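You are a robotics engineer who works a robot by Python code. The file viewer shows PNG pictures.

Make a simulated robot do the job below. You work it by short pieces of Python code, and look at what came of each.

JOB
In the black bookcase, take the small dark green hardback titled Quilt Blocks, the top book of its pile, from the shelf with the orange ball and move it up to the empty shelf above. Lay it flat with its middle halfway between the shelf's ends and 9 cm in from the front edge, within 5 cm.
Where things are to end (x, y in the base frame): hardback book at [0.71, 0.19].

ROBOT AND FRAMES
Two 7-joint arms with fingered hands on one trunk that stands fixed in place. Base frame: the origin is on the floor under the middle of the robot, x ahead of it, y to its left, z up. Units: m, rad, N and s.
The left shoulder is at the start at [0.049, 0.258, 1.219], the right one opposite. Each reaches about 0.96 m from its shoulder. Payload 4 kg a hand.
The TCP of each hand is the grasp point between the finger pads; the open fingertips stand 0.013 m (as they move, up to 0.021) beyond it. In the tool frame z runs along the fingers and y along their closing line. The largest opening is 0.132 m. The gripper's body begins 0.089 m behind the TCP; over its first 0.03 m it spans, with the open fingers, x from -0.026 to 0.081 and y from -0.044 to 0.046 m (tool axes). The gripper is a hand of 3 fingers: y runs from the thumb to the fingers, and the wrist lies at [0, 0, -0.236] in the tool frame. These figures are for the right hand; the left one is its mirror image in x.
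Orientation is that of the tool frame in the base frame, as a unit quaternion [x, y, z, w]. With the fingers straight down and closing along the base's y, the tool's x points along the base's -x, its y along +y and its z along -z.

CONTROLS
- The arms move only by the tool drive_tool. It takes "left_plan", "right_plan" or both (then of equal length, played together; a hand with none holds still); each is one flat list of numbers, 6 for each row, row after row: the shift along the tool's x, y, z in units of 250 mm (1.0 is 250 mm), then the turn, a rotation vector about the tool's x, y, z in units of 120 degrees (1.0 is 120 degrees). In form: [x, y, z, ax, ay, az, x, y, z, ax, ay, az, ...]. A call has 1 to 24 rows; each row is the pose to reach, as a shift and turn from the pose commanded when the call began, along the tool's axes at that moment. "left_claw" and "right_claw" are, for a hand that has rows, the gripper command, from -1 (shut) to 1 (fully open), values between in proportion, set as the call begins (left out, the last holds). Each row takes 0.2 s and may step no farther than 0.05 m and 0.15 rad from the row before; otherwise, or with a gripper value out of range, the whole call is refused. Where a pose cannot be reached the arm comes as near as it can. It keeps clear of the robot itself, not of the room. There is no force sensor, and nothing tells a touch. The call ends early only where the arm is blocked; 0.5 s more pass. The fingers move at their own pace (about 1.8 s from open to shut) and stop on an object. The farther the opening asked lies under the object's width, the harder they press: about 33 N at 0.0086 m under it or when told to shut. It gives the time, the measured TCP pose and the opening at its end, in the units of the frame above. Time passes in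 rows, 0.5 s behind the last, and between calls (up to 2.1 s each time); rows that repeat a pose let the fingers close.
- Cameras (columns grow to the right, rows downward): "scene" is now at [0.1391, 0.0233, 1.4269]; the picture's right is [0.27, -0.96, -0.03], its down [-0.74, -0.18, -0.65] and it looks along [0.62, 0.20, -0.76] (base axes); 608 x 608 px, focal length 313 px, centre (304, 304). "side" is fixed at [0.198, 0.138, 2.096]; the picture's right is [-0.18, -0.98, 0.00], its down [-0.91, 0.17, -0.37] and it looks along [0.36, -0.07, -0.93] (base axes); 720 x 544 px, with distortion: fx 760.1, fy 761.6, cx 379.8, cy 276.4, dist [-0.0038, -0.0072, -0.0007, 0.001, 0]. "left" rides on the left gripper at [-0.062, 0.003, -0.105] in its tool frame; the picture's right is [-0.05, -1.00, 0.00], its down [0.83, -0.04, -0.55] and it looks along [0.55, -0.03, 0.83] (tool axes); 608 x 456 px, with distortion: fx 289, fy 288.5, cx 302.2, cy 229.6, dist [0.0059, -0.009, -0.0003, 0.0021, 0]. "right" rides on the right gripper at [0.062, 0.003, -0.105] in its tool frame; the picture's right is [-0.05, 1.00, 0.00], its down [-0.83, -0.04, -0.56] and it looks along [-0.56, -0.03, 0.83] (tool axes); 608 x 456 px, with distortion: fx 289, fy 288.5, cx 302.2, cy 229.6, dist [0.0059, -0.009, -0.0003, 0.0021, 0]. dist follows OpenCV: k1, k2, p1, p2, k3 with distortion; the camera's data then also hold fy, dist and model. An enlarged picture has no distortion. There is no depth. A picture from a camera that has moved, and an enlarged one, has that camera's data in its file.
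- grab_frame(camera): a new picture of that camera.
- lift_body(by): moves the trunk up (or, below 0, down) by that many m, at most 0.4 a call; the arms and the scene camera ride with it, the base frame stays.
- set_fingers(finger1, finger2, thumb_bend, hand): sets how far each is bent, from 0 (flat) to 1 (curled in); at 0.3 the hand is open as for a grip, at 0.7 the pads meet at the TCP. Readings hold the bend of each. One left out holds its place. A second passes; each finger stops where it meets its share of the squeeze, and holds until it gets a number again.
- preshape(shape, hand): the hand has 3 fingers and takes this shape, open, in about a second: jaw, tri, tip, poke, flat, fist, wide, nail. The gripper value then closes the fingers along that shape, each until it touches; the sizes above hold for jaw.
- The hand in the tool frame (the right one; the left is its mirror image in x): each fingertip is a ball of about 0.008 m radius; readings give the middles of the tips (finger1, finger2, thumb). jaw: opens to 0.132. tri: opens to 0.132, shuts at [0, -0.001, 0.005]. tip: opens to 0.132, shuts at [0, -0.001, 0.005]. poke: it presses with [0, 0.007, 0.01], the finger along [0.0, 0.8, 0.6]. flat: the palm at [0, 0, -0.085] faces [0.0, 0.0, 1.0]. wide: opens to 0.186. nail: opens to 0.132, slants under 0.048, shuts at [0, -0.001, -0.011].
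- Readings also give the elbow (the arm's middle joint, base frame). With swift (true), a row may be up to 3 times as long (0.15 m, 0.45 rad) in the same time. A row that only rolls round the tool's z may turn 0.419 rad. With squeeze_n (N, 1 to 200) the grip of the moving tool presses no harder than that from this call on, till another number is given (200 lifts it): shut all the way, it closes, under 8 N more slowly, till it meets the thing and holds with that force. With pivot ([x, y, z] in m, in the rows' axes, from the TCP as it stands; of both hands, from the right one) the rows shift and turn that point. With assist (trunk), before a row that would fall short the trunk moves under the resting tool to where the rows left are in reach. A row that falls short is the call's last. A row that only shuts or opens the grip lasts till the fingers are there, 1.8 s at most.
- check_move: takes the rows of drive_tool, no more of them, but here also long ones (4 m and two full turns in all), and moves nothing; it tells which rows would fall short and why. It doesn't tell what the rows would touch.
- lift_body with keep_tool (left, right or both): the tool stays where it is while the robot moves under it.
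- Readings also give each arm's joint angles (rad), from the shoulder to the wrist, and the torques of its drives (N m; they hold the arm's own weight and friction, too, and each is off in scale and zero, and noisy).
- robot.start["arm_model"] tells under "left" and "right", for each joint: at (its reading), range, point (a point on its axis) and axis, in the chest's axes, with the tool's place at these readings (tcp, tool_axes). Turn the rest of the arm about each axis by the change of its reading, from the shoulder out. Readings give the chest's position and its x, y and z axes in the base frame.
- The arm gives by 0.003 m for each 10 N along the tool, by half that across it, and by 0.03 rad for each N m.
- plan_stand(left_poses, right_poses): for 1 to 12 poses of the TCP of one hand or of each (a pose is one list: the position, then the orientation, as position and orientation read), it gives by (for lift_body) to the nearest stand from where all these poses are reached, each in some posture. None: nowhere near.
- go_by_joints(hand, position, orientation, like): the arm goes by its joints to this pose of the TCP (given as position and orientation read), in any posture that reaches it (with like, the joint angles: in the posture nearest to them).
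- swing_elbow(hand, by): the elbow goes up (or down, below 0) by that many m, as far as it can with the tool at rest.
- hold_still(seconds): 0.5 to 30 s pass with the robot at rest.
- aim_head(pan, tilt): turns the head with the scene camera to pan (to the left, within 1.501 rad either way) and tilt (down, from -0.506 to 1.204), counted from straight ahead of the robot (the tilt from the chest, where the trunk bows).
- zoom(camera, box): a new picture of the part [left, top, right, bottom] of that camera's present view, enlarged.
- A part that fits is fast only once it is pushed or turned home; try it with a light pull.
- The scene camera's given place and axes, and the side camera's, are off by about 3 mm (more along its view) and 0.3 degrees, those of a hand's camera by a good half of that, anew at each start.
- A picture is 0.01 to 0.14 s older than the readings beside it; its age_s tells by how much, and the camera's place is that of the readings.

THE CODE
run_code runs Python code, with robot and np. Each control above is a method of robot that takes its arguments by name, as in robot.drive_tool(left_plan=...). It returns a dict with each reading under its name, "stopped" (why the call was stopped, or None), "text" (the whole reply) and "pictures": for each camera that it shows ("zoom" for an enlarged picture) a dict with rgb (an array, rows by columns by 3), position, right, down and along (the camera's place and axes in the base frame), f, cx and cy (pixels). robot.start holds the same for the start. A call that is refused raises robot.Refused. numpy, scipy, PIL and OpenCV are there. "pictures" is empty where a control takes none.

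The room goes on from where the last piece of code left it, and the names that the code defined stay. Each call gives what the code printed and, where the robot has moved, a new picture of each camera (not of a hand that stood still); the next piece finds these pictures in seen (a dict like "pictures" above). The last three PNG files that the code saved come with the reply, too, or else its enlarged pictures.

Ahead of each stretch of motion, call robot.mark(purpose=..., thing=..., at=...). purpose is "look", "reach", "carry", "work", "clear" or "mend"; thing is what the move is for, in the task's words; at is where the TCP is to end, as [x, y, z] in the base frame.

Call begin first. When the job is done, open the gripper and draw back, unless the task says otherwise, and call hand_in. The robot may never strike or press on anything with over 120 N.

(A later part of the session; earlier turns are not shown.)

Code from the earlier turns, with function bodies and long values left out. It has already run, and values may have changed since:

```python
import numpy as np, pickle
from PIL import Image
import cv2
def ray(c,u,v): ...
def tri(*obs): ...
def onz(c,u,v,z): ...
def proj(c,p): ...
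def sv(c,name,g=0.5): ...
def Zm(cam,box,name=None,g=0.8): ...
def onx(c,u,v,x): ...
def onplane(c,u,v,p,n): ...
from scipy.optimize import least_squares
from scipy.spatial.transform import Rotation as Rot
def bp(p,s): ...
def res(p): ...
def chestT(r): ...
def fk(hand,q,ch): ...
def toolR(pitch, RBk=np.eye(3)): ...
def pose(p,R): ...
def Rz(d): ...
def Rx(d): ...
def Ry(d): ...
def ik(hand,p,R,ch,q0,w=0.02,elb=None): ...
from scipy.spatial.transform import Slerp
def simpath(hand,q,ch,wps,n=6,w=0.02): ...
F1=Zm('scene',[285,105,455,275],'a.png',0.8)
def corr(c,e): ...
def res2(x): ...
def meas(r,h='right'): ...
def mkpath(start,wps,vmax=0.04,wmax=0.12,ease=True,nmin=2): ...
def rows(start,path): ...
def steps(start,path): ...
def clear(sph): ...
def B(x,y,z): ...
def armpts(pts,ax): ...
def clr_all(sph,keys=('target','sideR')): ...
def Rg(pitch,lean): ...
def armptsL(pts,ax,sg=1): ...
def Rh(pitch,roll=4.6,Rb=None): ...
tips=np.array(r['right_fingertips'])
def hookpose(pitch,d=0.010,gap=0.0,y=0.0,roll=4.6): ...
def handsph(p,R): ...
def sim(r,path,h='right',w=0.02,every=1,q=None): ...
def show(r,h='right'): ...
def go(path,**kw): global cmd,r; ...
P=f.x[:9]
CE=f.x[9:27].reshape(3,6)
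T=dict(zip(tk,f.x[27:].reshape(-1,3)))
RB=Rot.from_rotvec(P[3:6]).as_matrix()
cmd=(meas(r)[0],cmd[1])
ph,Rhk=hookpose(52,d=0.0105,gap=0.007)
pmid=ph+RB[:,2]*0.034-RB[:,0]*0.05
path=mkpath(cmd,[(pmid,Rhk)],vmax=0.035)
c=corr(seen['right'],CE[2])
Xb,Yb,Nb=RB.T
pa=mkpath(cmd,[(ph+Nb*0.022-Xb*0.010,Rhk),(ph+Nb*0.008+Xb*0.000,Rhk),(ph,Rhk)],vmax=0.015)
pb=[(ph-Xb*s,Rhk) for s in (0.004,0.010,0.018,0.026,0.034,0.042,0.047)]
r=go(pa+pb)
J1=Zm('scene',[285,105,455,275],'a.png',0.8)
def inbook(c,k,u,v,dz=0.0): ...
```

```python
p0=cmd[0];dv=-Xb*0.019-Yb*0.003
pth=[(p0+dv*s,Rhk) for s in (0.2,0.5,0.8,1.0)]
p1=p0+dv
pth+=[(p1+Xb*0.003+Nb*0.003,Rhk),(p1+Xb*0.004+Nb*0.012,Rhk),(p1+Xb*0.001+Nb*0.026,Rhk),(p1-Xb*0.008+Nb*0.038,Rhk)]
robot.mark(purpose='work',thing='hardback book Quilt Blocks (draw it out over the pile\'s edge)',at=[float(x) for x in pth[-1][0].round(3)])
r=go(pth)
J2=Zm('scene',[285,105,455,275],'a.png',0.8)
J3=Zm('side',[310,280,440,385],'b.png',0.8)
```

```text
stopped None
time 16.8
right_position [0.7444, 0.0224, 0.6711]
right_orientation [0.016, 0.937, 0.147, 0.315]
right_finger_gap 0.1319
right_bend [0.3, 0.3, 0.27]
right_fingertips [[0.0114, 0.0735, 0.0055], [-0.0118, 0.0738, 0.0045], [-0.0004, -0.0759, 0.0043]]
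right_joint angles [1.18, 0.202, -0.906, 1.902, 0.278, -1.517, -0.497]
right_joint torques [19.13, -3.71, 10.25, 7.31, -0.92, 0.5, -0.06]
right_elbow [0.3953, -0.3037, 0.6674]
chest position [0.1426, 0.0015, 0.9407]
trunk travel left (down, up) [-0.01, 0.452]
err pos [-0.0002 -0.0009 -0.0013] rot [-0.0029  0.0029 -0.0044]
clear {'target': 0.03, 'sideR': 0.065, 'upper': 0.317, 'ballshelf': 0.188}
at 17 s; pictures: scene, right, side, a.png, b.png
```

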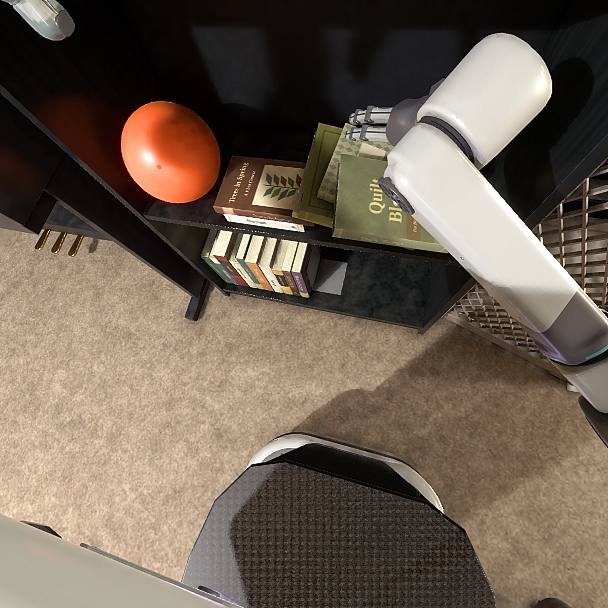

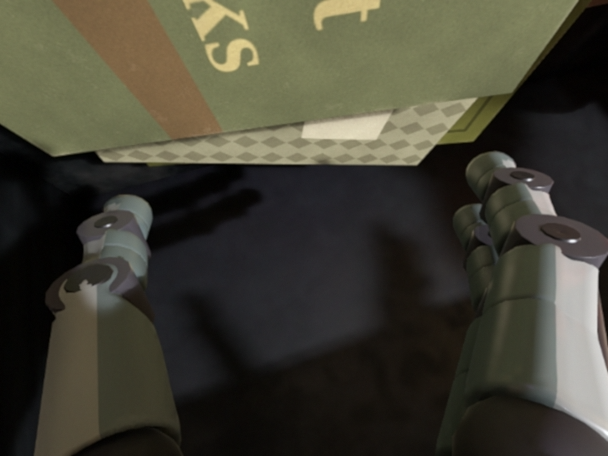

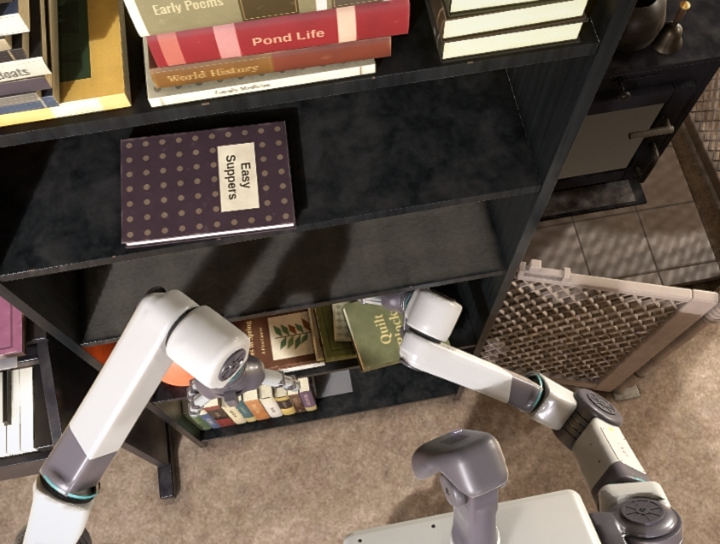

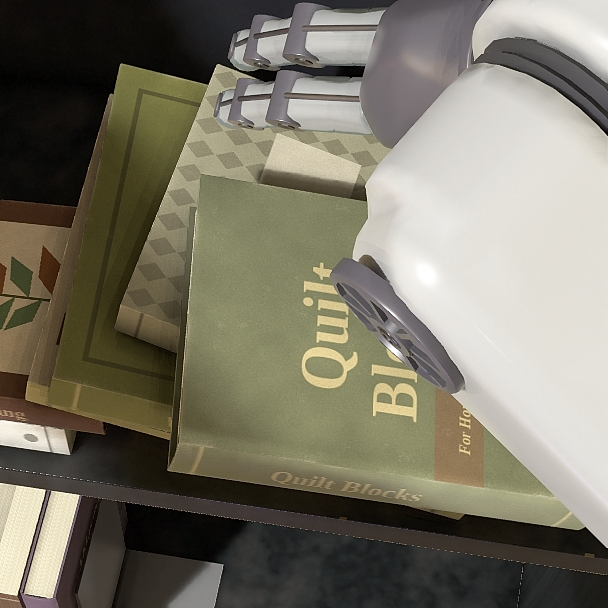

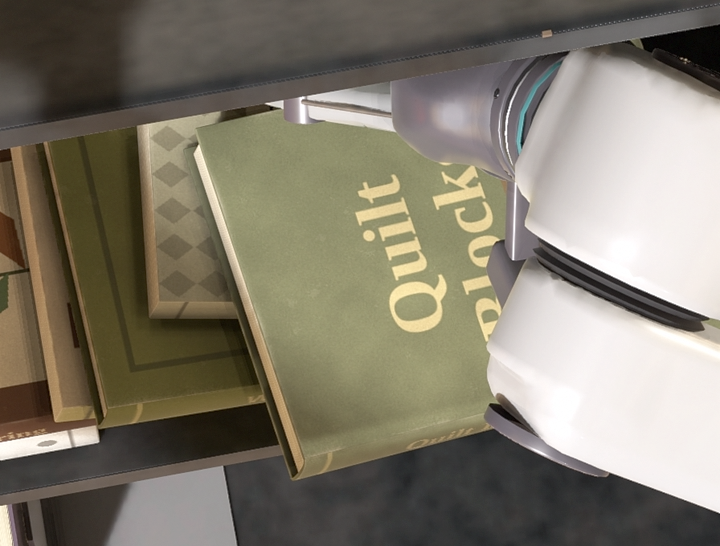

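```python
def fitbook(ob,P0):
    def rs(x):
        p=np.r_[x,P0[6:]];o_=[]
        for c,k,u,v,s in ob:
            o,d=ray(corr(c,CE[k]),u,v);q=bp(p,s)-o;o_+=list(q-d*(q@d))
        return np.array(o_)
    s=least_squares(rs,P0[:6]);print('res',np.abs(s.fun).max().round(4))
    return np.r_[s.x,P0[6:]]
ob3=[(J2,0,180,441,(-1,1,0)),(J2,0,201,175,(1,1,0)),(J2,0,168,470,(-1,1,-1)),(J3,1,304,456,(-1,1,0)),(J3,1,196,128,(1,1,0)),(J3,1,292,479,(-1,1,-1)),(seen['right'],2,54,156,(1,-1,0)),(seen['right'],2,513,92,(1,1,0))]
Q=fitbook(ob3,P);RQ=Rot.from_rotvec(Q[3:6]).as_matrix()
print(Q.round(4),'in old frame',(RB.T@(Q[:3]-P[:3])).round(4),np.degrees(Rot.from_matrix(RB.T@RQ).as_rotvec()).round(1))
for k in ('SSFRt','SSFLt','WSFRt','WSFLt'): print(k,(RQ.T@(T[k]-Q[:3])).round(4))
def Bq(x,y,z): return Q[:3]+RQ@np.array([x,y,z])
Rp=toolR(0,RQ)
ppin=Bq(-0.039-0.011,0,-0.0095);pprep=Bq(-0.069-0.035,0,-0.009)
print(ppin,pprep)
sl=Slerp([0,1],Rot.from_matrix([cmd[1],Rp]))
wps=[(Bq(0.01,0.005,0.06),sl(0.15).as_matrix()),(Bq(-0.075,0.0,0.058),sl(0.48).as_matrix()),(Bq(-0.112,0,0.02),sl(0.85).as_matrix()),(pprep,Rp)]
path3=mkpath(cmd,wps,vmax=0.03,wmax=0.12)
print(len(path3),steps(cmd,path3))
sim(r,path3+[(ppin,Rp)])
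for i,(p,R) in enumerate(path3):
    g=max(0.034,0.074-0.0075*(i))
    print(i,[(RQ.T@(p+R@np.array(t)-Q[:3])).round(3) for t in ((0.012,g,0.01),(0,-g,0.01),(0.081,0,-0.089))])
print(robot.check_move(right_plan=rows(cmd,path3+[(ppin,Rp)]))['text'])
```

```text
res 0.0013
[0.6618 0.0099 0.6355 0.2478 0.0119 0.1376 0.1382 0.1891 0.0233] in old frame [-0.0625 -0.0136  0.0008] [0.3 0.6 0.2]
SSFRt [-0.036  -0.0701 -0.0248]
SSFLt [ 0.0133  0.1223 -0.0271]
WSFRt [-0.0389 -0.0894 -0.0463]
WSFLt [-0.017   0.1482 -0.047 ]
[0.61197093 0.00535027 0.62599   ] [ 0.558497   -0.00218279  0.626195  ]
17 (np.float64(0.030626123453817156), np.float64(0.11739840447237135))
0 [0.73  0.019 0.678] [ 1.14  0.22 -0.9   1.96  0.26 -1.51 -0.47] 0.0 E [ 0.384 -0.308  0.661] W [ 0.586 -0.049  0.853] (0.037, 'target') (0.091, 'sideR')
1 [0.703 0.01  0.689] [ 1.06  0.25 -0.88  2.08  0.2  -1.51 -0.4 ] 0.0 E [ 0.362 -0.319  0.647] W [ 0.553 -0.064  0.855] (0.051, 'target') (0.079, 'sideR')
2 [0.678 0.003 0.695] [ 0.97  0.28 -0.87  2.18  0.14 -1.49 -0.33] 0.0 E [ 0.337 -0.328  0.633] W [ 0.522 -0.078  0.852] (0.065, 'sideR') (0.07, 'sideR')
3 [ 0.658 -0.002  0.695] [ 0.88  0.3  -0.86  2.26  0.06 -1.44 -0.26] 0.0 E [ 0.308 -0.335  0.62 ] W [ 0.494 -0.088  0.842] (0.083, 'sideR') (0.068, 'sideR')
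4 [ 0.638 -0.007  0.694] [ 0.77  0.32 -0.86  2.32 -0.04 -1.37 -0.18] 0.0 E [ 0.276 -0.341  0.609] W [ 0.466 -0.097  0.829] (0.105, 'sideR') (0.072, 'sideR')
5 [ 0.62  -0.01   0.694] [ 0.66  0.33 -0.87  2.37 -0.15 -1.28 -0.1 ] 0.0 E [ 0.241 -0.344  0.601] W [ 0.44  -0.104  0.815] (0.128, 'sideR') (0.081, 'sideR')
6 [ 0.604 -0.013  0.693] [ 0.55  0.33 -0.87  2.39 -0.27 -1.18 -0.01] 0.0 E [ 0.205 -0.345  0.596] W [ 0.416 -0.108  0.8  ] (0.151, 'sideR') (0.087, 'sideR')
7 [ 0.591 -0.014  0.692] [ 0.45  0.32 -0.87  2.4  -0.39 -1.07  0.08] 0.0 E [ 0.17  -0.341  0.593] W [ 0.396 -0.108  0.785] (0.171, 'sideR') (0.091, 'ballshelf')
8 [ 0.581 -0.014  0.689] [ 0.34  0.29 -0.86  2.39 -0.52 -0.96  0.18] 0.0 E [ 0.136 -0.333  0.593] W [ 0.379 -0.106  0.77 ] (0.189, 'sideR') (0.09, 'ballshelf')
9 [ 0.572 -0.014  0.685] [ 0.24  0.26 -0.84  2.36 -0.66 -0.83  0.3 ] 0.0 E [ 0.1   -0.321  0.597] W [ 0.363 -0.102  0.752] (0.206, 'sideR') (0.088, 'ballshelf')
10 [ 0.563 -0.013  0.678] [ 0.12  0.2  -0.81  2.32 -0.81 -0.68  0.43] 0.0 E [ 0.063 -0.303  0.604] W [ 0.348 -0.095  0.732] (0.222, 'sideR') (0.086, 'ballshelf')
11 [ 0.557 -0.012  0.67 ] [ 0.    0.11 -0.75  2.26 -0.98 -0.52  0.59] 0.0 E [ 0.026 -0.275  0.617] W [ 0.336 -0.087  0.711] (0.236, 'sideR') (0.084, 'ballshelf')
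12 [ 0.552 -0.011  0.661] [-0.13 -0.03 -0.67  2.19 -1.2  -0.31  0.78] 0.0 E [-0.011 -0.228  0.638] W [ 0.327 -0.077  0.69 ] (0.248, 'sideR') (0.08, 'ballshelf')
13 [ 0.551 -0.01   0.652] [-0.06  0.07 -0.65  2.12 -1.55 -0.37  1.33] 0.0 E [ 0.008 -0.263  0.626] W [ 0.323 -0.066  0.67 ] (0.26, 'sideR') (0.074, 'ballshelf')
14 [ 0.554 -0.007  0.64 ] [ 0.02  0.14 -0.69  2.04 -1.71 -0.48  1.67] 0.0 E [ 0.032 -0.285  0.615] W [ 0.322 -0.051  0.648] (0.264, 'ballshelf') (0.065, 'ballshelf')
15 [ 0.557 -0.004  0.63 ] [ 0.07  0.16 -0.71  1.98 -1.79 -0.56  1.84] 0.0 E [ 0.047 -0.29   0.609] W [ 0.323 -0.04   0.632] (0.257, 'ballshelf') (0.057, 'ballshelf')
16 [ 0.558 -0.002  0.626] [ 0.09  0.16 -0.72  1.96 -1.81 -0.59  1.9 ] 0.0 E [ 0.053 -0.291  0.607] W [ 0.324 -0.035  0.625] (0.254, 'ballshelf') (0.054, 'ballshelf')
17 [0.612 0.005 0.626] [ 0.2   0.07 -0.68  1.86 -1.74 -0.53  1.84] 0.0 E [ 0.088 -0.262  0.593] W [ 0.378 -0.027  0.625] (0.202, 'ballshelf') (0.011, 'ballshelf')
0 [array([0.072, 0.085, 0.032]), array([ 0.069, -0.064,  0.028]), array([-0.05 ,  0.018,  0.058])]
1 [array([0.046, 0.075, 0.048]), array([ 0.04 , -0.057,  0.035]), array([-0.078,  0.019,  0.066])]
2 [array([0.023, 0.066, 0.058]), array([ 0.015, -0.05 ,  0.038]), array([-0.103,  0.02 ,  0.069])]
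3 [array([0.002, 0.057, 0.062]), array([-0.007, -0.043,  0.037]), array([-0.124,  0.023,  0.066])]
4 [array([-0.017,  0.048,  0.065]), array([-0.026, -0.036,  0.036]), array([-0.144,  0.026,  0.063])]
5 [array([-0.036,  0.039,  0.065]), array([-0.044, -0.029,  0.036]), array([-0.161,  0.029,  0.059])]
6 [array([-0.051,  0.035,  0.067]), array([-0.059, -0.025,  0.034]), array([-0.175,  0.034,  0.055])]
7 [array([-0.062,  0.034,  0.07 ]), array([-0.071, -0.022,  0.031]), array([-0.186,  0.04 ,  0.052])]
8 [array([-0.071,  0.033,  0.071]), array([-0.081, -0.019,  0.027]), array([-0.194,  0.046,  0.048])]
9 [array([-0.08 ,  0.031,  0.069]), array([-0.09 , -0.016,  0.02 ]), array([-0.201,  0.053,  0.043])]
10 [array([-0.088,  0.029,  0.066]), array([-0.097, -0.013,  0.012]), array([-0.206,  0.058,  0.036])]
11 [array([-0.095,  0.026,  0.061]), array([-0.103, -0.01 ,  0.003]), array([-0.21 ,  0.063,  0.028])]
12 [array([-0.099,  0.023,  0.055]), array([-0.105, -0.008, -0.007]), array([-0.211,  0.068,  0.02 ])]
13 [array([-0.1  ,  0.019,  0.048]), array([-0.105, -0.006, -0.017]), array([-0.208,  0.072,  0.012])]
14 [array([-0.098,  0.015,  0.038]), array([-0.101, -0.003, -0.029]), array([-0.202,  0.077,  0.002])]
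15 [array([-0.096,  0.013,  0.029]), array([-0.096, -0.001, -0.039]), array([-0.196,  0.08 , -0.006])]
16 [array([-0.094,  0.012,  0.025]), array([-0.094, -0.   , -0.043]), array([-0.193,  0.081, -0.009])]
every row is in reach
right fingertips at the last pose, as now bent (base frame): [[0.617, 0.0, 0.701], [0.62, -0.023, 0.695], [0.613, 0.024, 0.553]]
at 17 s; pictures: scene, side
```

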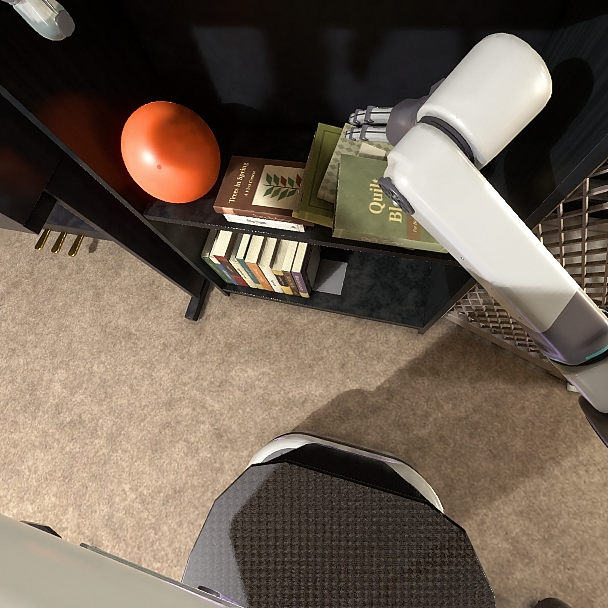

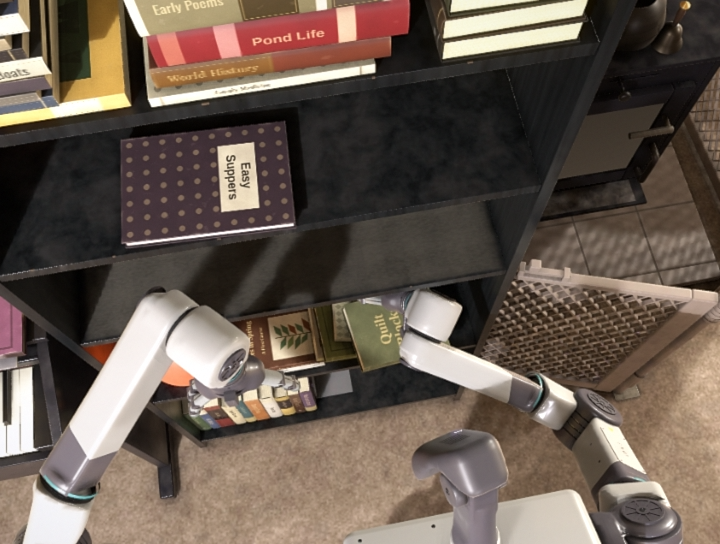

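```python
YAW=13
Rp=RQ@Rz(YAW)@toolR(0)
tipc=Bq(-0.041,0,-0.0085)
ppin=tipc-Rp[:,2]*0.0125
pprep=ppin-Rp[:,2]*0.052
sl=Slerp([0,1],Rot.from_matrix([cmd[1],Rp]))
wps=[(Bq(0.01,0.005,0.055),sl(0.15).as_matrix()),(Bq(-0.075,-0.005,0.052),sl(0.48).as_matrix()),(Bq(-0.110,-0.014,0.02),sl(0.85).as_matrix()),(pprep,Rp)]
path3=mkpath(cmd,wps,vmax=0.03,wmax=0.125)
print(len(path3),steps(cmd,path3))
sim(r,path3+[(ppin,Rp)],every=2)
for i,(p,R) in enumerate(path3):
    g=max(0.030,0.074-0.0075*(i))
    print(i,[(RQ.T@(p+R@np.array(t)-Q[:3])).round(3) for t in ((0.012,g,0.012),(0,-g,0.012),(0,-0.046,-0.05))])
print(robot.check_move(right_plan=rows(cmd,path3+[(ppin,Rp)]))['text'])
Rl=Rz(YAW)@toolR(0)
hi=[pose([0.485,0.06,0.99],Rl),pose([0.52,0.17,0.99],Rl),pose([0.60,0.187,0.963],Rl),pose([0.56,0.187,0.963],Rl),pose([0.635,0.19,0.975],Rz(5)@toolR(15))]
print(robot.plan_stand(right_poses=hi)['text'])
```

```text
16 (np.float64(0.029834608002609148), np.float64(0.12243696622175121))
0 [0.73  0.019 0.677] [ 1.14  0.22 -0.9   1.96  0.26 -1.5  -0.47] 0.0 E [ 0.384 -0.309  0.661] W [ 0.587 -0.049  0.852] (0.037, 'target') (0.091, 'sideR')
2 [0.678 0.004 0.69 ] [ 0.97  0.29 -0.85  2.18  0.18 -1.47 -0.35] 0.0 E [ 0.335 -0.331  0.633] W [ 0.526 -0.082  0.849] (0.059, 'sideR') (0.068, 'sideR')
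4 [ 0.635 -0.007  0.689] [ 0.75  0.34 -0.82  2.34  0.04 -1.32 -0.23] 0.0 E [ 0.268 -0.348  0.609] W [ 0.471 -0.11   0.824] (0.096, 'sideR') (0.066, 'sideR')
6 [ 0.599 -0.016  0.686] [ 0.49  0.35 -0.79  2.43 -0.14 -1.09 -0.1 ] 0.0 E [ 0.186 -0.355  0.597] W [ 0.421 -0.131  0.791] (0.141, 'sideR') (0.084, 'sideR')
8 [ 0.578 -0.02   0.68 ] [ 0.25  0.31 -0.74  2.43 -0.3  -0.81  0.02] 0.0 E [ 0.108 -0.34   0.599] W [ 0.387 -0.138  0.754] (0.176, 'sideR') (0.08, 'ballshelf')
10 [ 0.562 -0.023  0.667] [ 0.02  0.18 -0.68  2.38 -0.42 -0.49  0.1 ] 0.0 E [ 0.032 -0.299  0.616] W [ 0.359 -0.136  0.71 ] (0.205, 'sideR') (0.077, 'ballshelf')
12 [ 0.555 -0.023  0.65 ] [-0.14  0.   -0.61  2.28 -0.43 -0.18  0.12] 0.0 E [-0.016 -0.241  0.64 ] W [ 0.342 -0.125  0.663] (0.224, 'sideR') (0.069, 'ballshelf')
14 [ 0.559 -0.018  0.628] [-0.2  -0.14 -0.57  2.15 -0.36  0.05  0.12] 0.0 E [-0.025 -0.193  0.654] W [ 0.339 -0.104  0.617] (0.23, 'sideR') (0.054, 'ballshelf')
16 [0.609 0.002 0.626] [-0.05 -0.23 -0.54  2.03 -0.34  0.02  0.12] 0.0 E [ 0.021 -0.165  0.633] W [ 0.388 -0.081  0.612] (0.187, 'sideR') (0.012, 'ballshelf')
0 [array([0.073, 0.085, 0.029]), array([ 0.071, -0.064,  0.025]), array([ 0.034, -0.037,  0.075])]
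1 [array([0.046, 0.076, 0.043]), array([ 0.042, -0.057,  0.03 ]), array([ 0.003, -0.04 ,  0.079])]
2 [array([0.022, 0.067, 0.053]), array([ 0.017, -0.05 ,  0.032]), array([-0.024, -0.044,  0.08 ])]
3 [array([0.   , 0.057, 0.057]), array([-0.006, -0.043,  0.03 ]), array([-0.049, -0.047,  0.074])]
4 [array([-0.021,  0.047,  0.059]), array([-0.027, -0.036,  0.028]), array([-0.073, -0.05 ,  0.067])]
5 [array([-0.041,  0.037,  0.06 ]), array([-0.045, -0.03 ,  0.028]), array([-0.095, -0.051,  0.059])]
6 [array([-0.057,  0.029,  0.059]), array([-0.06 , -0.024,  0.028]), array([-0.113, -0.052,  0.051])]
7 [array([-0.068,  0.027,  0.061]), array([-0.072, -0.022,  0.025]), array([-0.127, -0.051,  0.042])]
8 [array([-0.077,  0.024,  0.061]), array([-0.081, -0.021,  0.02 ]), array([-0.138, -0.049,  0.032])]
9 [array([-0.086,  0.021,  0.059]), array([-0.09 , -0.02 ,  0.013]), array([-0.147, -0.047,  0.021])]
10 [array([-0.093,  0.016,  0.056]), array([-0.096, -0.019,  0.006]), array([-0.155, -0.044,  0.008])]
11 [array([-0.098,  0.012,  0.051]), array([-0.1  , -0.018, -0.003]), array([-0.16 , -0.041, -0.005])]
12 [array([-0.1  ,  0.007,  0.045]), array([-0.101, -0.017, -0.012]), array([-0.161, -0.038, -0.019])]
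13 [array([-0.099,  0.003,  0.035]), array([-0.098, -0.015, -0.024]), array([-0.158, -0.032, -0.035])]
14 [array([-0.096,  0.001,  0.026]), array([-0.094, -0.013, -0.034]), array([-0.155, -0.028, -0.049])]
15 [array([-0.095, -0.   ,  0.021]), array([-0.092, -0.012, -0.039]), array([-0.153, -0.026, -0.055])]
every row is in reach
right fingertips at the last pose, as now bent (base frame): [[0.611, -0.003, 0.701], [0.62, -0.025, 0.696], [0.61, 0.022, 0.553]]
by: 0.1
at 17 s; pictures: scene, side
```

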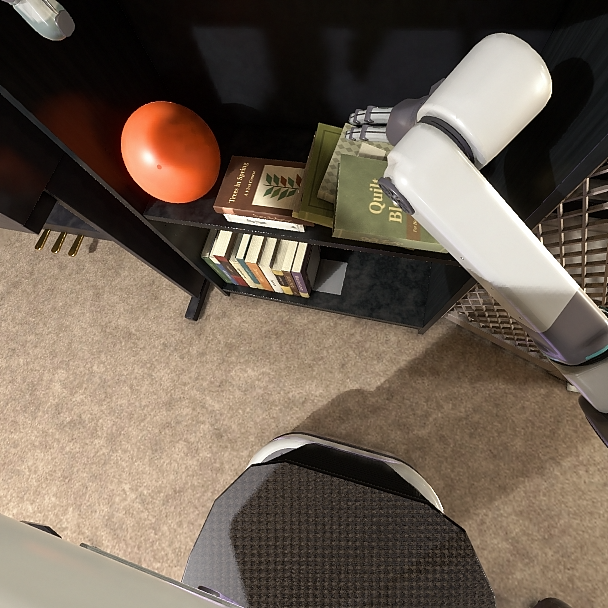

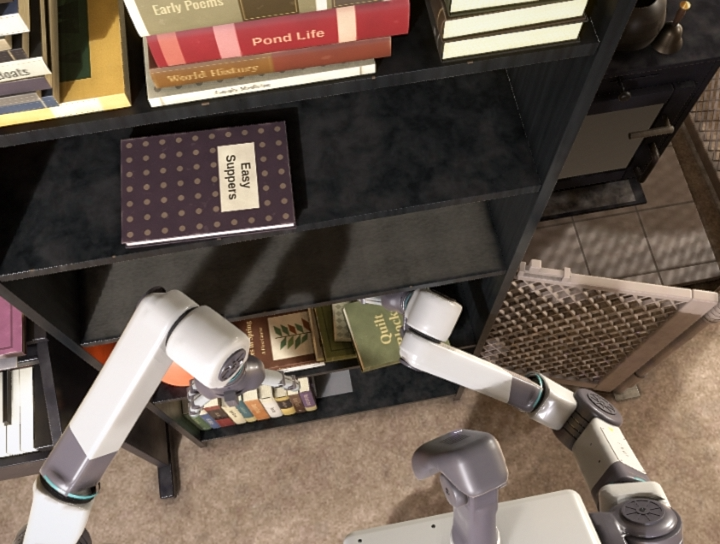

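```python
def toolT(pitch): return toolR(pitch)@Rz(180)
for YAW in (0,8):
    Rp=RQ@Rz(YAW)@toolT(0)
    tipc=Bq(-0.042,0,-0.0085)
    ppin=tipc-Rp[:,2]*0.0125
    pprep=ppin-Rp[:,2]*0.052
    sl=Slerp([0,1],Rot.from_matrix([cmd[1],Rp]))
    wps=[(Bq(0.01,0.005,0.055),sl(0.13).as_matrix()),(Bq(-0.075,-0.002,0.055),sl(0.48).as_matrix()),(Bq(-0.110,-0.008,0.022),sl(0.85).as_matrix()),(pprep,Rp)]
    path3=mkpath(cmd,wps,vmax=0.03,wmax=0.125)
    print(len(path3),steps(cmd,path3))
    Rl=Rz(YAW)@toolT(0)
    qq=sim(r,path3+[(ppin,Rp)],every=3)
    carry=mkpath((ppin,Rp),[(ppin+[-0.03,0,0.04],Rp),([0.485,0.03,0.76],Rl)])
    sim(r,carry,every=3,q=qq)
    print(robot.check_move(right_plan=rows(cmd,path3+[(ppin,Rp)]+carry[2::2]))['text'])
    hi=[pose([0.485,0.06,0.99],Rl),pose([0.52,0.17,0.99],Rl),pose([0.60,0.187,0.963],Rl),pose([0.56,0.187,0.963],Rl),pose([0.635,0.19,0.995],Rz(3)@toolT(10))]
    print(robot.plan_stand(right_poses=hi)['text'])
```

```text
18 (np.float64(0.030091221087530456), np.float64(0.12132748088466944))
0 [0.73  0.019 0.677] [ 1.16  0.22 -0.93  1.95  0.25 -1.53 -0.5 ] 0.0 E [ 0.391 -0.309  0.666] W [ 0.586 -0.041  0.854] (0.036, 'target') (0.093, 'sideR')
3 [ 0.659 -0.001  0.69 ] [ 1.13  0.34 -1.09  2.18  0.05 -1.66 -0.55] 0.0 E [ 0.374 -0.344  0.662] W [ 0.492 -0.038  0.853] (0.097, 'target') (0.071, 'sideR')
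6 [ 0.609 -0.012  0.689] [ 1.15  0.43 -1.34  2.28 -0.22 -1.73 -0.64] 0.0 E [ 0.369 -0.37   0.669] W [ 0.416 -0.028  0.823] (0.179, 'target') (0.063, 'sideR')
9 [ 0.579 -0.017  0.685] [ 1.21  0.48 -1.58  2.28 -0.48 -1.76 -0.77] 0.0 E [ 0.374 -0.386  0.68 ] W [ 0.363 -0.023  0.781] (0.2, 'sideR') (0.07, 'sideR')
12 [ 0.558 -0.018  0.667] [ 1.26  0.52 -1.79  2.21 -0.72 -1.74 -0.88] 0.0 E [ 0.378 -0.399  0.691] W [ 0.328 -0.027  0.721] (0.211, 'sideR') (0.09, 'ballshelf')
15 [ 0.555 -0.012  0.64 ] [ 1.32  0.52 -1.96  2.07 -0.9  -1.69 -0.98] 0.0 E [ 0.387 -0.402  0.701] W [ 0.32  -0.036  0.651] (0.209, 'sideR') (0.064, 'ballshelf')
18 [0.608 0.004 0.627] [ 1.39  0.49 -1.95  1.91 -0.88 -1.58 -0.98] 0.0 E [ 0.406 -0.391  0.713] W [ 0.373 -0.028  0.626] (0.173, 'sideR') (0.01, 'ballshelf')
0 [0.598 0.004 0.641] [ 1.39  0.49 -1.95  1.96 -0.88 -1.6  -1.01] 0.0 E [ 0.406 -0.393  0.715] W [ 0.364 -0.028  0.639] (0.179, 'sideR') (0.027, 'ballshelf')
3 [0.533 0.012 0.716] [ 1.39  0.42 -1.94  2.19 -0.88 -1.84 -1.3 ] 0.0 E [ 0.412 -0.369  0.707] W [ 0.298 -0.012  0.716] (0.185, 'sideR') (0.125, 'ballshelf')
6 [0.485 0.03  0.76 ] [ 1.25  0.22 -1.85  2.19 -0.99 -2.01 -1.73] 0.0 E [ 0.392 -0.303  0.666] W [0.249 0.03  0.76 ] (0.196, 'sideR') (0.154, 'target')
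every row is in reach
right fingertips at the last pose, as now bent (base frame): [[0.489, 0.018, 0.686], [0.489, 0.042, 0.686], [0.489, 0.031, 0.836]]
by: 0.1
18 (np.float64(0.030907122226035914), np.float64(0.12411598241072706))
0 [0.729 0.019 0.677] [ 1.16  0.23 -0.93  1.95  0.25 -1.53 -0.5 ] 0.0 E [ 0.39  -0.31   0.666] W [ 0.585 -0.042  0.854] (0.036, 'target') (0.093, 'sideR')
3 [ 0.657 -0.001  0.69 ] [ 1.12  0.36 -1.1   2.2   0.03 -1.63 -0.55] 0.0 E [ 0.369 -0.35   0.661] W [ 0.487 -0.042  0.849] (0.104, 'target') (0.071, 'sideR')
6 [ 0.608 -0.013  0.689] [ 1.13  0.47 -1.35  2.3  -0.26 -1.65 -0.66] 0.0 E [ 0.36  -0.383  0.668] W [ 0.41  -0.038  0.815] (0.184, 'sideR') (0.064, 'sideR')
9 [ 0.579 -0.017  0.685] [ 1.17  0.54 -1.57  2.3  -0.55 -1.64 -0.78] 0.0 E [ 0.36  -0.405  0.68 ] W [ 0.36 -0.04  0.77] (0.217, 'sideR') (0.071, 'sideR')
12 [ 0.558 -0.018  0.667] [ 1.22  0.6  -1.77  2.23 -0.81 -1.58 -0.88] 0.0 E [ 0.359 -0.425  0.692] W [ 0.328 -0.051  0.71 ] (0.231, 'sideR') (0.09, 'ballshelf')
15 [ 0.555 -0.015  0.639] [ 1.28  0.64 -1.91  2.08 -1.03 -1.49 -0.95] 0.0 E [ 0.365 -0.436  0.706] W [ 0.325 -0.07   0.641] (0.225, 'sideR') (0.062, 'ballshelf')
18 [0.608 0.003 0.627] [ 1.35  0.59 -1.9   1.92 -1.02 -1.38 -0.94] 0.0 E [ 0.387 -0.422  0.716] W [ 0.381 -0.061  0.617] (0.176, 'sideR') (0.009, 'ballshelf')
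0 [0.598 0.003 0.64 ] [ 1.35  0.6  -1.9   1.97 -1.01 -1.4  -0.97] 0.0 E [ 0.386 -0.425  0.717] W [ 0.371 -0.061  0.631] (0.184, 'sideR') (0.026, 'ballshelf')
3 [0.533 0.011 0.716] [ 1.33  0.55 -1.9   2.23 -0.98 -1.61 -1.3 ] 0.0 E [ 0.388 -0.41   0.707] W [ 0.304 -0.045  0.71 ] (0.213, 'sideR') (0.124, 'ballshelf')
6 [0.485 0.03  0.76 ] [ 1.3   0.33 -1.89  2.28 -0.96 -1.89 -1.68] 0.0 E [ 0.399 -0.338  0.682] W [ 0.251 -0.003  0.76 ] (0.2, 'sideR') (0.154, 'target')
every row is in reach
right fingertips at the last pose, as now bent (base frame): [[0.491, 0.019, 0.686], [0.488, 0.043, 0.686], [0.489, 0.031, 0.836]]
by: 0.1
at 17 s; pictures: scene, side
```

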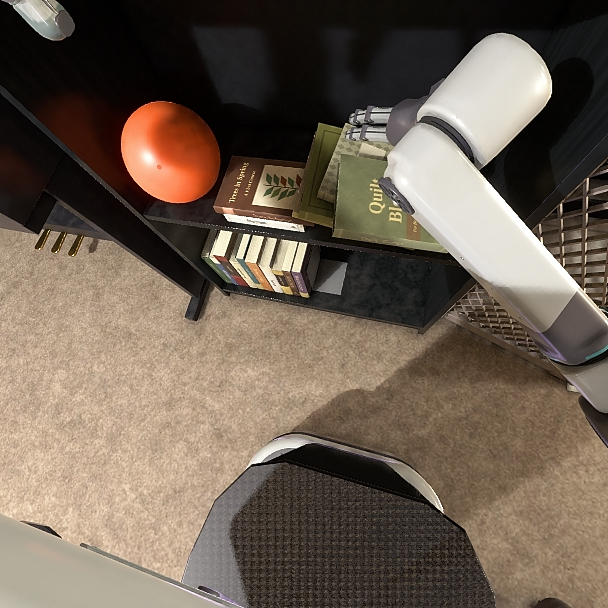

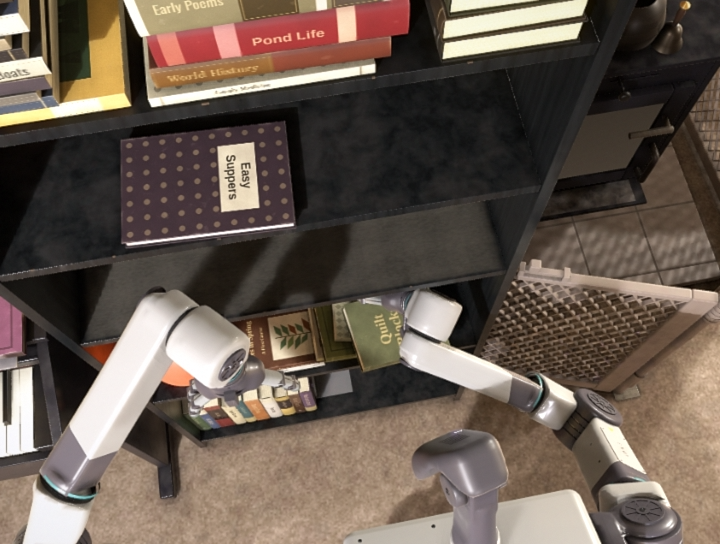

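```python
YAW=4
Rp=RQ@Rz(YAW)@toolT(0)
tipc=Bq(-0.042,0,-0.0085)
ppin=tipc-Rp[:,2]*0.0125
pprep=ppin-Rp[:,2]*0.050
sl=Slerp([0,1],Rot.from_matrix([cmd[1],Rp]))
wps=[(Bq(0.01,0.005,0.055),sl(0.13).as_matrix()),(Bq(-0.075,-0.002,0.057),sl(0.48).as_matrix()),(Bq(-0.112,-0.005,0.024),sl(0.85).as_matrix()),(pprep,Rp)]
path3=mkpath(cmd,wps,vmax=0.03,wmax=0.125)
def boxd(v):
    h=np.array([0.072,0.095,0.0117]);return np.linalg.norm(np.maximum(0,np.abs(v-[0,0,-0.0117])-h))
mn=[]
for i,(p,R) in enumerate(path3):
    g=max(0.030,0.074-0.006*(i))
    mn.append(round(min(boxd(RQ.T@(p+R@np.array(t)-Q[:3]))-0.009 for t in ((0.012,g,0.012),(-0.012,g,0.012),(0,-g,0.012),(0.012,g+0.01,-0.05),(0.081,0,-0.089))),3))
print(mn,steps(cmd,path3))
assert min(mn)>0.008
robot.mark(purpose='reach',thing='hardback book Quilt Blocks',at=[float(x) for x in ppin.round(3)])
r=go(path3,right_claw=-0.33)
K1=Zm('scene',[285,105,495,315],'a.png',0.8)
K2=Zm('side',[320,280,460,400],'b.png',0.8)
```

```text
[np.float64(0.015), np.float64(0.019), np.float64(0.021), np.float64(0.018), np.float64(0.016), np.float64(0.015), np.float64(0.015), np.float64(0.016), np.float64(0.016), np.float64(0.016), np.float64(0.017), np.float64(0.019), np.float64(0.02), np.float64(0.021), np.float64(0.021), np.float64(0.017), np.float64(0.015), np.float64(0.016)] (np.float64(0.03048689148606646), np.float64(0.12269319372976603))
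stopped None
time 20.8
right_position [0.5582, -0.007, 0.6267]
right_orientation [-0.485, 0.505, -0.381, 0.604]
right_finger_gap 0.0443
right_bend [0.57, 0.57, 0.56]
right_fingertips [[0.012, 0.0297, 0.0048], [-0.0118, 0.03, 0.0041], [-0.0005, -0.0309, 0.0041]]
right_joint angles [1.335, 0.565, -1.99, 2.019, -1.014, -1.583, -1.005]
right_joint torques [13.35, 0.01, 9.93, 7.94, -0.81, -0.11, -0.09]
right_elbow [0.3835, -0.4148, 0.7086]
chest position [0.1418, 0.001, 0.9425]
trunk travel left (down, up) [-0.01, 0.452]
err pos [-0.0006 -0.0005  0.0011] rot [-0.0045  0.0017 -0.003 ]
clear {'target': 0.353, 'sideR': 0.214, 'upper': 0.568, 'ballshelf': 0.236}
at 21 s; pictures: scene, right, side, a.png, b.png
```

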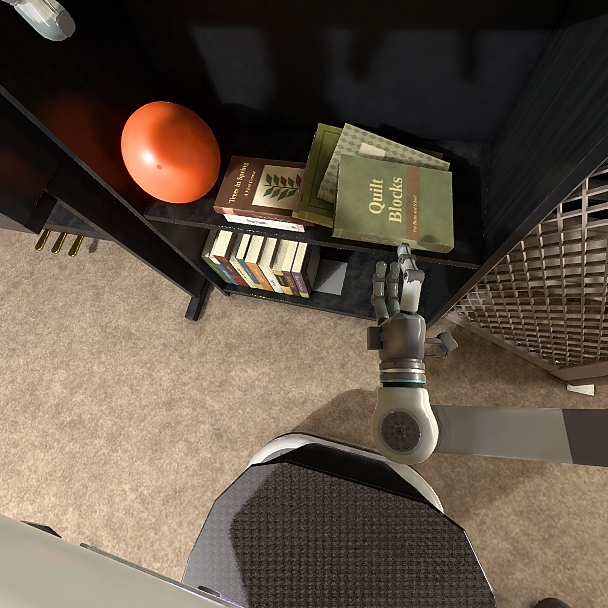

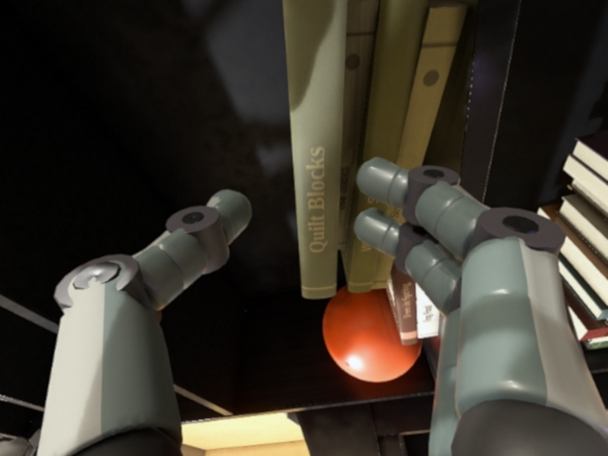

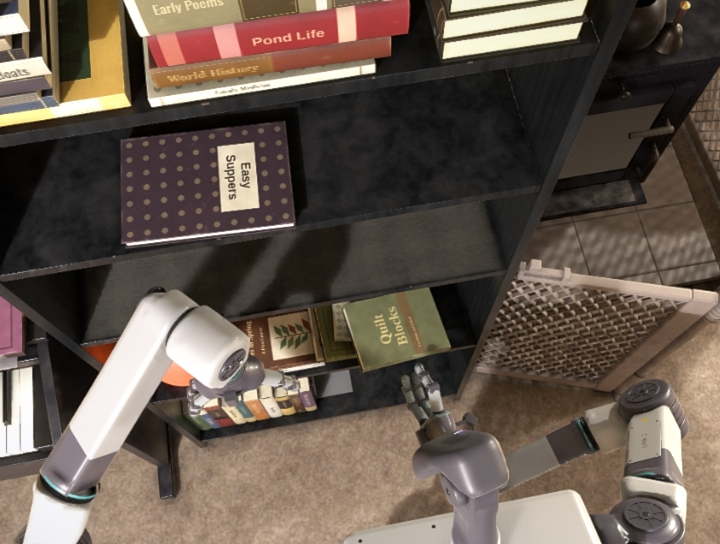

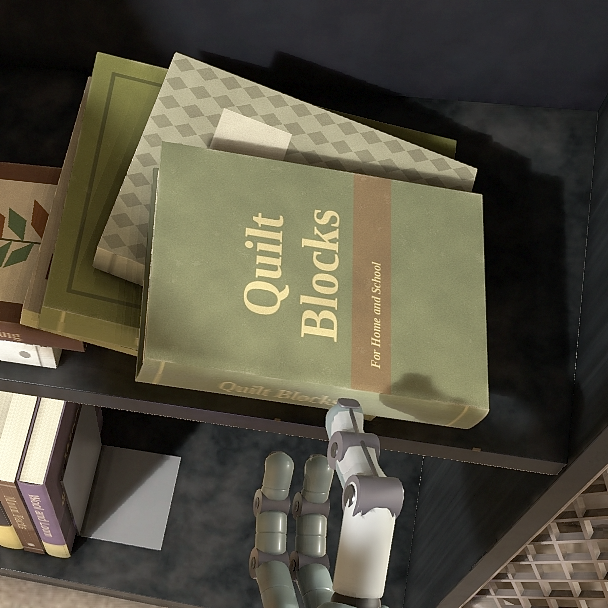

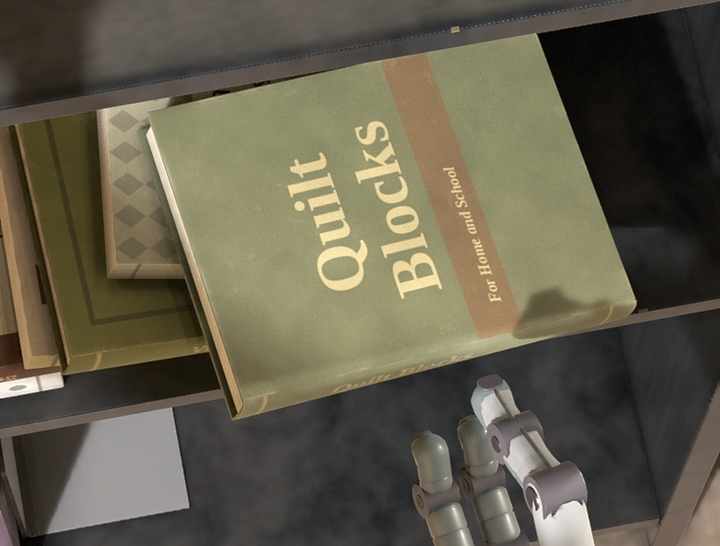

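```python
K3=Zm('right',[200,100,480,310])
hp,hR=meas(r)
ob4=[(K1,0,147,354,(-1,1,0)),(K1,0,162,142,(1,1,0)),(K1,0,136,379,(-1,1,-1)),(K1,0,483,194,(1,-1,0)),(K1,0,489,408,(-1,-1,0)),(K1,0,469,428,(-1,-1,-1)),
     (K2,1,244,396,(-1,1,0)),(K2,1,148,113,(1,1,0)),(K2,1,234,419,(-1,1,-1)),(K2,1,636,301,(-1,-1,0)),(seen['right'],2,302,298,(-1,1,0)),(seen['right'],2,336,296,(-1,1,-1))]
Q2=fitbook(ob4,P);print(Q2.round(4),Q.round(4))
Q=Q2;RQ=Rot.from_rotvec(Q[3:6]).as_matrix()
c=corr(K3,CE[2]);im=K3['rgb'].copy();im=(255*(im/255.)**0.7).astype('uint8')
def line(im,c,a,b,col):
    u,v=proj(c,a),proj(c,b);cv2.line(im,tuple(int(x) for x in u),tuple(int(x) for x in v),col,1)
line(im,c,bp(Q,(-1,1,0)),bp(Q,(-1,-.5,0)),(255,0,0));line(im,c,bp(Q,(-1,1,-1)),bp(Q,(-1,-.5,-1)),(255,0,0))
line(im,c,T['WSFRt'],T['WSFLt'],(0,0,255));line(im,c,T['SSFRb'],T['SSFLb'],(0,255,255))
for t in r['right_fingertips']:
    X=hp+hR@np.array(t);u=proj(c,X);cv2.circle(im,(int(u[0]),int(u[1])),int(0.008*c['f']/((X-c['position'])@c['along'])),(0,255,0),1)
    print((RQ.T@(X-Q[:3])).round(4))
Image.fromarray(im).resize((1216,912)).save('a.png')
print('thumb tri',(RQ.T@(tri((corr(K1,CE[0]),345,417),(corr(K2,CE[1]),491,397),(corr(seen['right'],CE[2]),229,212))[0]-Q[:3])).round(4))
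print('f1 tri',(RQ.T@(tri((corr(K1,CE[0]),318,469),(corr(K2,CE[1]),474,433),(corr(seen['right'],CE[2]),377,177))[0]-Q[:3])).round(4))
for k in ('SSFRt','SSFLt','WSFRt','WSFLt'): print(k,(RQ.T@(T[k]-Q[:3])).round(4))
```

```text
res 0.0023
[0.6627 0.0098 0.633  0.2348 0.008  0.1316 0.1382 0.1891 0.0233] [0.6618 0.0099 0.6355 0.2478 0.0119 0.1376 0.1382 0.1891 0.0233]
[-0.1004 -0.0155 -0.0345]
[-0.1028  0.0082 -0.0346]
[-0.1017 -0.0037  0.0262]
thumb tri [-0.1012 -0.0028  0.0261]
f1 tri [-0.0996 -0.0144 -0.038 ]
SSFRt [-0.0367 -0.0692 -0.0233]
SSFLt [ 0.0116  0.1235 -0.0233]
WSFRt [-0.0395 -0.0882 -0.0451]
WSFLt [-0.019   0.1495 -0.0426]
at 21 s; pictures: a.png
```

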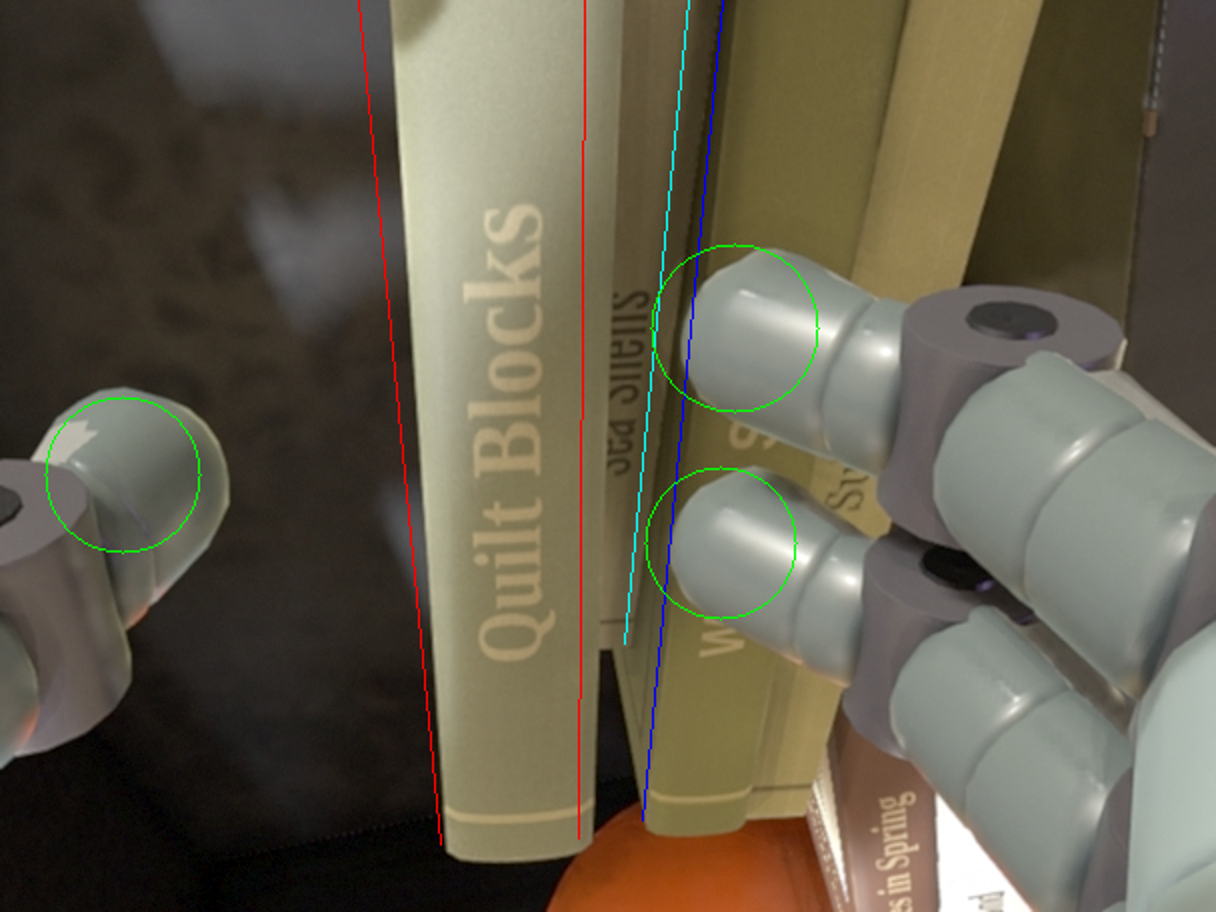

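```python
off=meas(r)[0]-cmd[0];print(off)
Rp=RQ@Rz(YAW)@toolT(0)
ppin=Bq(-0.043,0,-0.0078)-Rp[:,2]*0.0045-off*0.7
path=mkpath(cmd,[(ppin-Rp[:,2]*0.04,Rp),(ppin,Rp)],vmax=0.014)
print(len(path),[(RQ.T@(p-Q[:3])).round(4) for p,R in path])
robot.mark(purpose='reach',thing='hardback book Quilt Blocks',at=[float(x) for x in ppin.round(3)])
r=go(path)
hp,hR=meas(r);print([(RQ.T@(hp+hR@np.array(t)-Q[:3])).round(4) for t in r['right_fingertips']])
L0=robot.grab_frame(camera='right')['pictures']['right'];sv(L0,'a.png',0.7)
L1=Zm('scene',[320,150,470,300],'b.png',0.8)
```

```text
[-0.00055246 -0.00046185  0.00109167]
7 [array([-0.1   , -0.0038, -0.0069]), array([-0.0895, -0.0032, -0.0085]), array([-0.079 , -0.0024, -0.0088]), array([-0.0684, -0.0017, -0.009 ]), array([-0.0577, -0.0009, -0.0089]), array([-0.0503, -0.0004, -0.0087]), array([-0.0471, -0.0002, -0.0086])]
stopped None
time 22.7
right_position [0.6157, 0.0048, 0.625]
right_orientation [-0.488, 0.504, -0.383, 0.601]
right_finger_gap 0.0443
right_bend [0.57, 0.57, 0.56]
right_fingertips [[0.012, 0.0297, 0.0048], [-0.0118, 0.03, 0.0041], [-0.0005, -0.0309, 0.0041]]
right_joint angles [1.389, 0.534, -1.929, 1.918, -0.927, -1.484, -0.974]
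right_joint torques [14.33, -0.23, 11.12, 6.71, -0.73, -0.15, -0.09]
right_elbow [0.3973, -0.4043, 0.7166]
chest position [0.1418, 0.001, 0.9427]
trunk travel left (down, up) [-0.01, 0.452]
err pos [-0.0002 -0.0006  0.0007] rot [-0.0011  0.0079  0.0026]
clear {'target': 0.326, 'sideR': 0.172, 'upper': 0.549, 'ballshelf': 0.192}
[array([-0.042 , -0.0122, -0.0375]), array([-0.0443,  0.0114, -0.0378]), array([-0.043 ,  0.0002,  0.0231])]
at 23 s; pictures: scene, right, side, a.png, b.png
```

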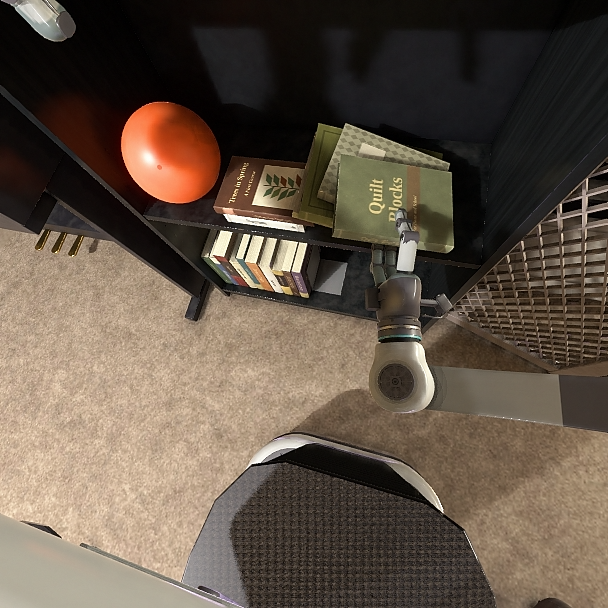

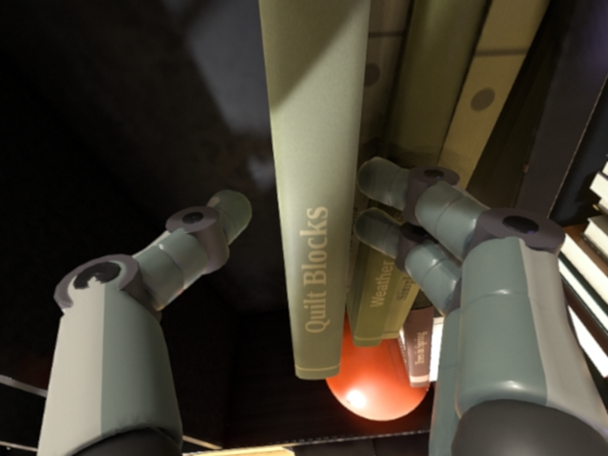

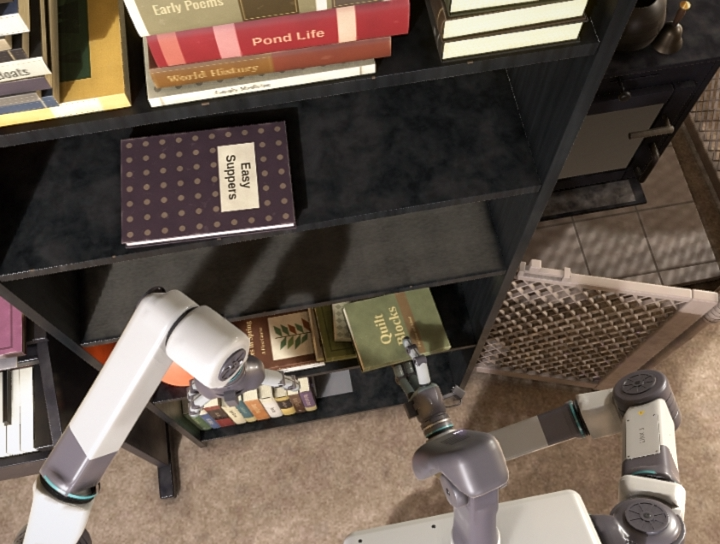

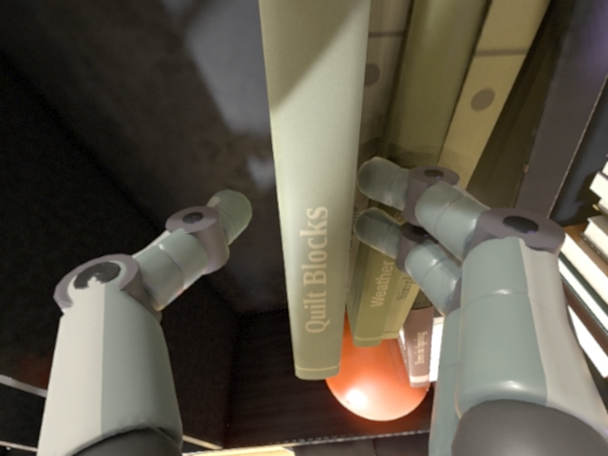

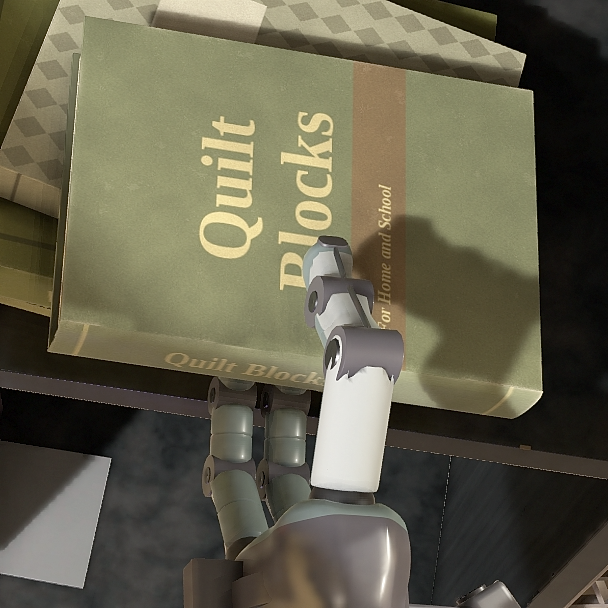

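```python
r=go([cmd],right_claw=-1)
hp,hR=meas(r);print([(RQ.T@(hp+hR@np.array(t)-Q[:3])).round(4) for t in r['right_fingertips']])
```

```text
stopped None
time 24.7
right_position [0.6161, 0.0049, 0.625]
right_orientation [-0.488, 0.504, -0.383, 0.6]
right_finger_gap 0.0218
right_bend [0.62, 0.63, 0.66]
right_fingertips [[0.012, 0.0208, 0.0047], [-0.012, 0.0209, 0.0048], [0.0002, -0.0139, 0.0035]]
right_joint angles [1.389, 0.534, -1.929, 1.918, -0.927, -1.482, -0.974]
right_joint torques [14.58, 0.0, 10.51, 7.47, -0.78, 0.01, -0.09]
right_elbow [0.3973, -0.4043, 0.7166]
chest position [0.1419, 0.001, 0.9427]
trunk travel left (down, up) [-0.01, 0.452]
err pos [ 0.0002 -0.0005  0.0007] rot [-0.002   0.0089  0.0019]
clear {'target': 0.326, 'sideR': 0.172, 'upper': 0.549, 'ballshelf': 0.192}
[array([-0.0416, -0.0122, -0.0286]), array([-0.0432,  0.0117, -0.0287]), array([-0.0433, -0.0005,  0.0061])]
at 25 s; pictures: scene, right, side
```

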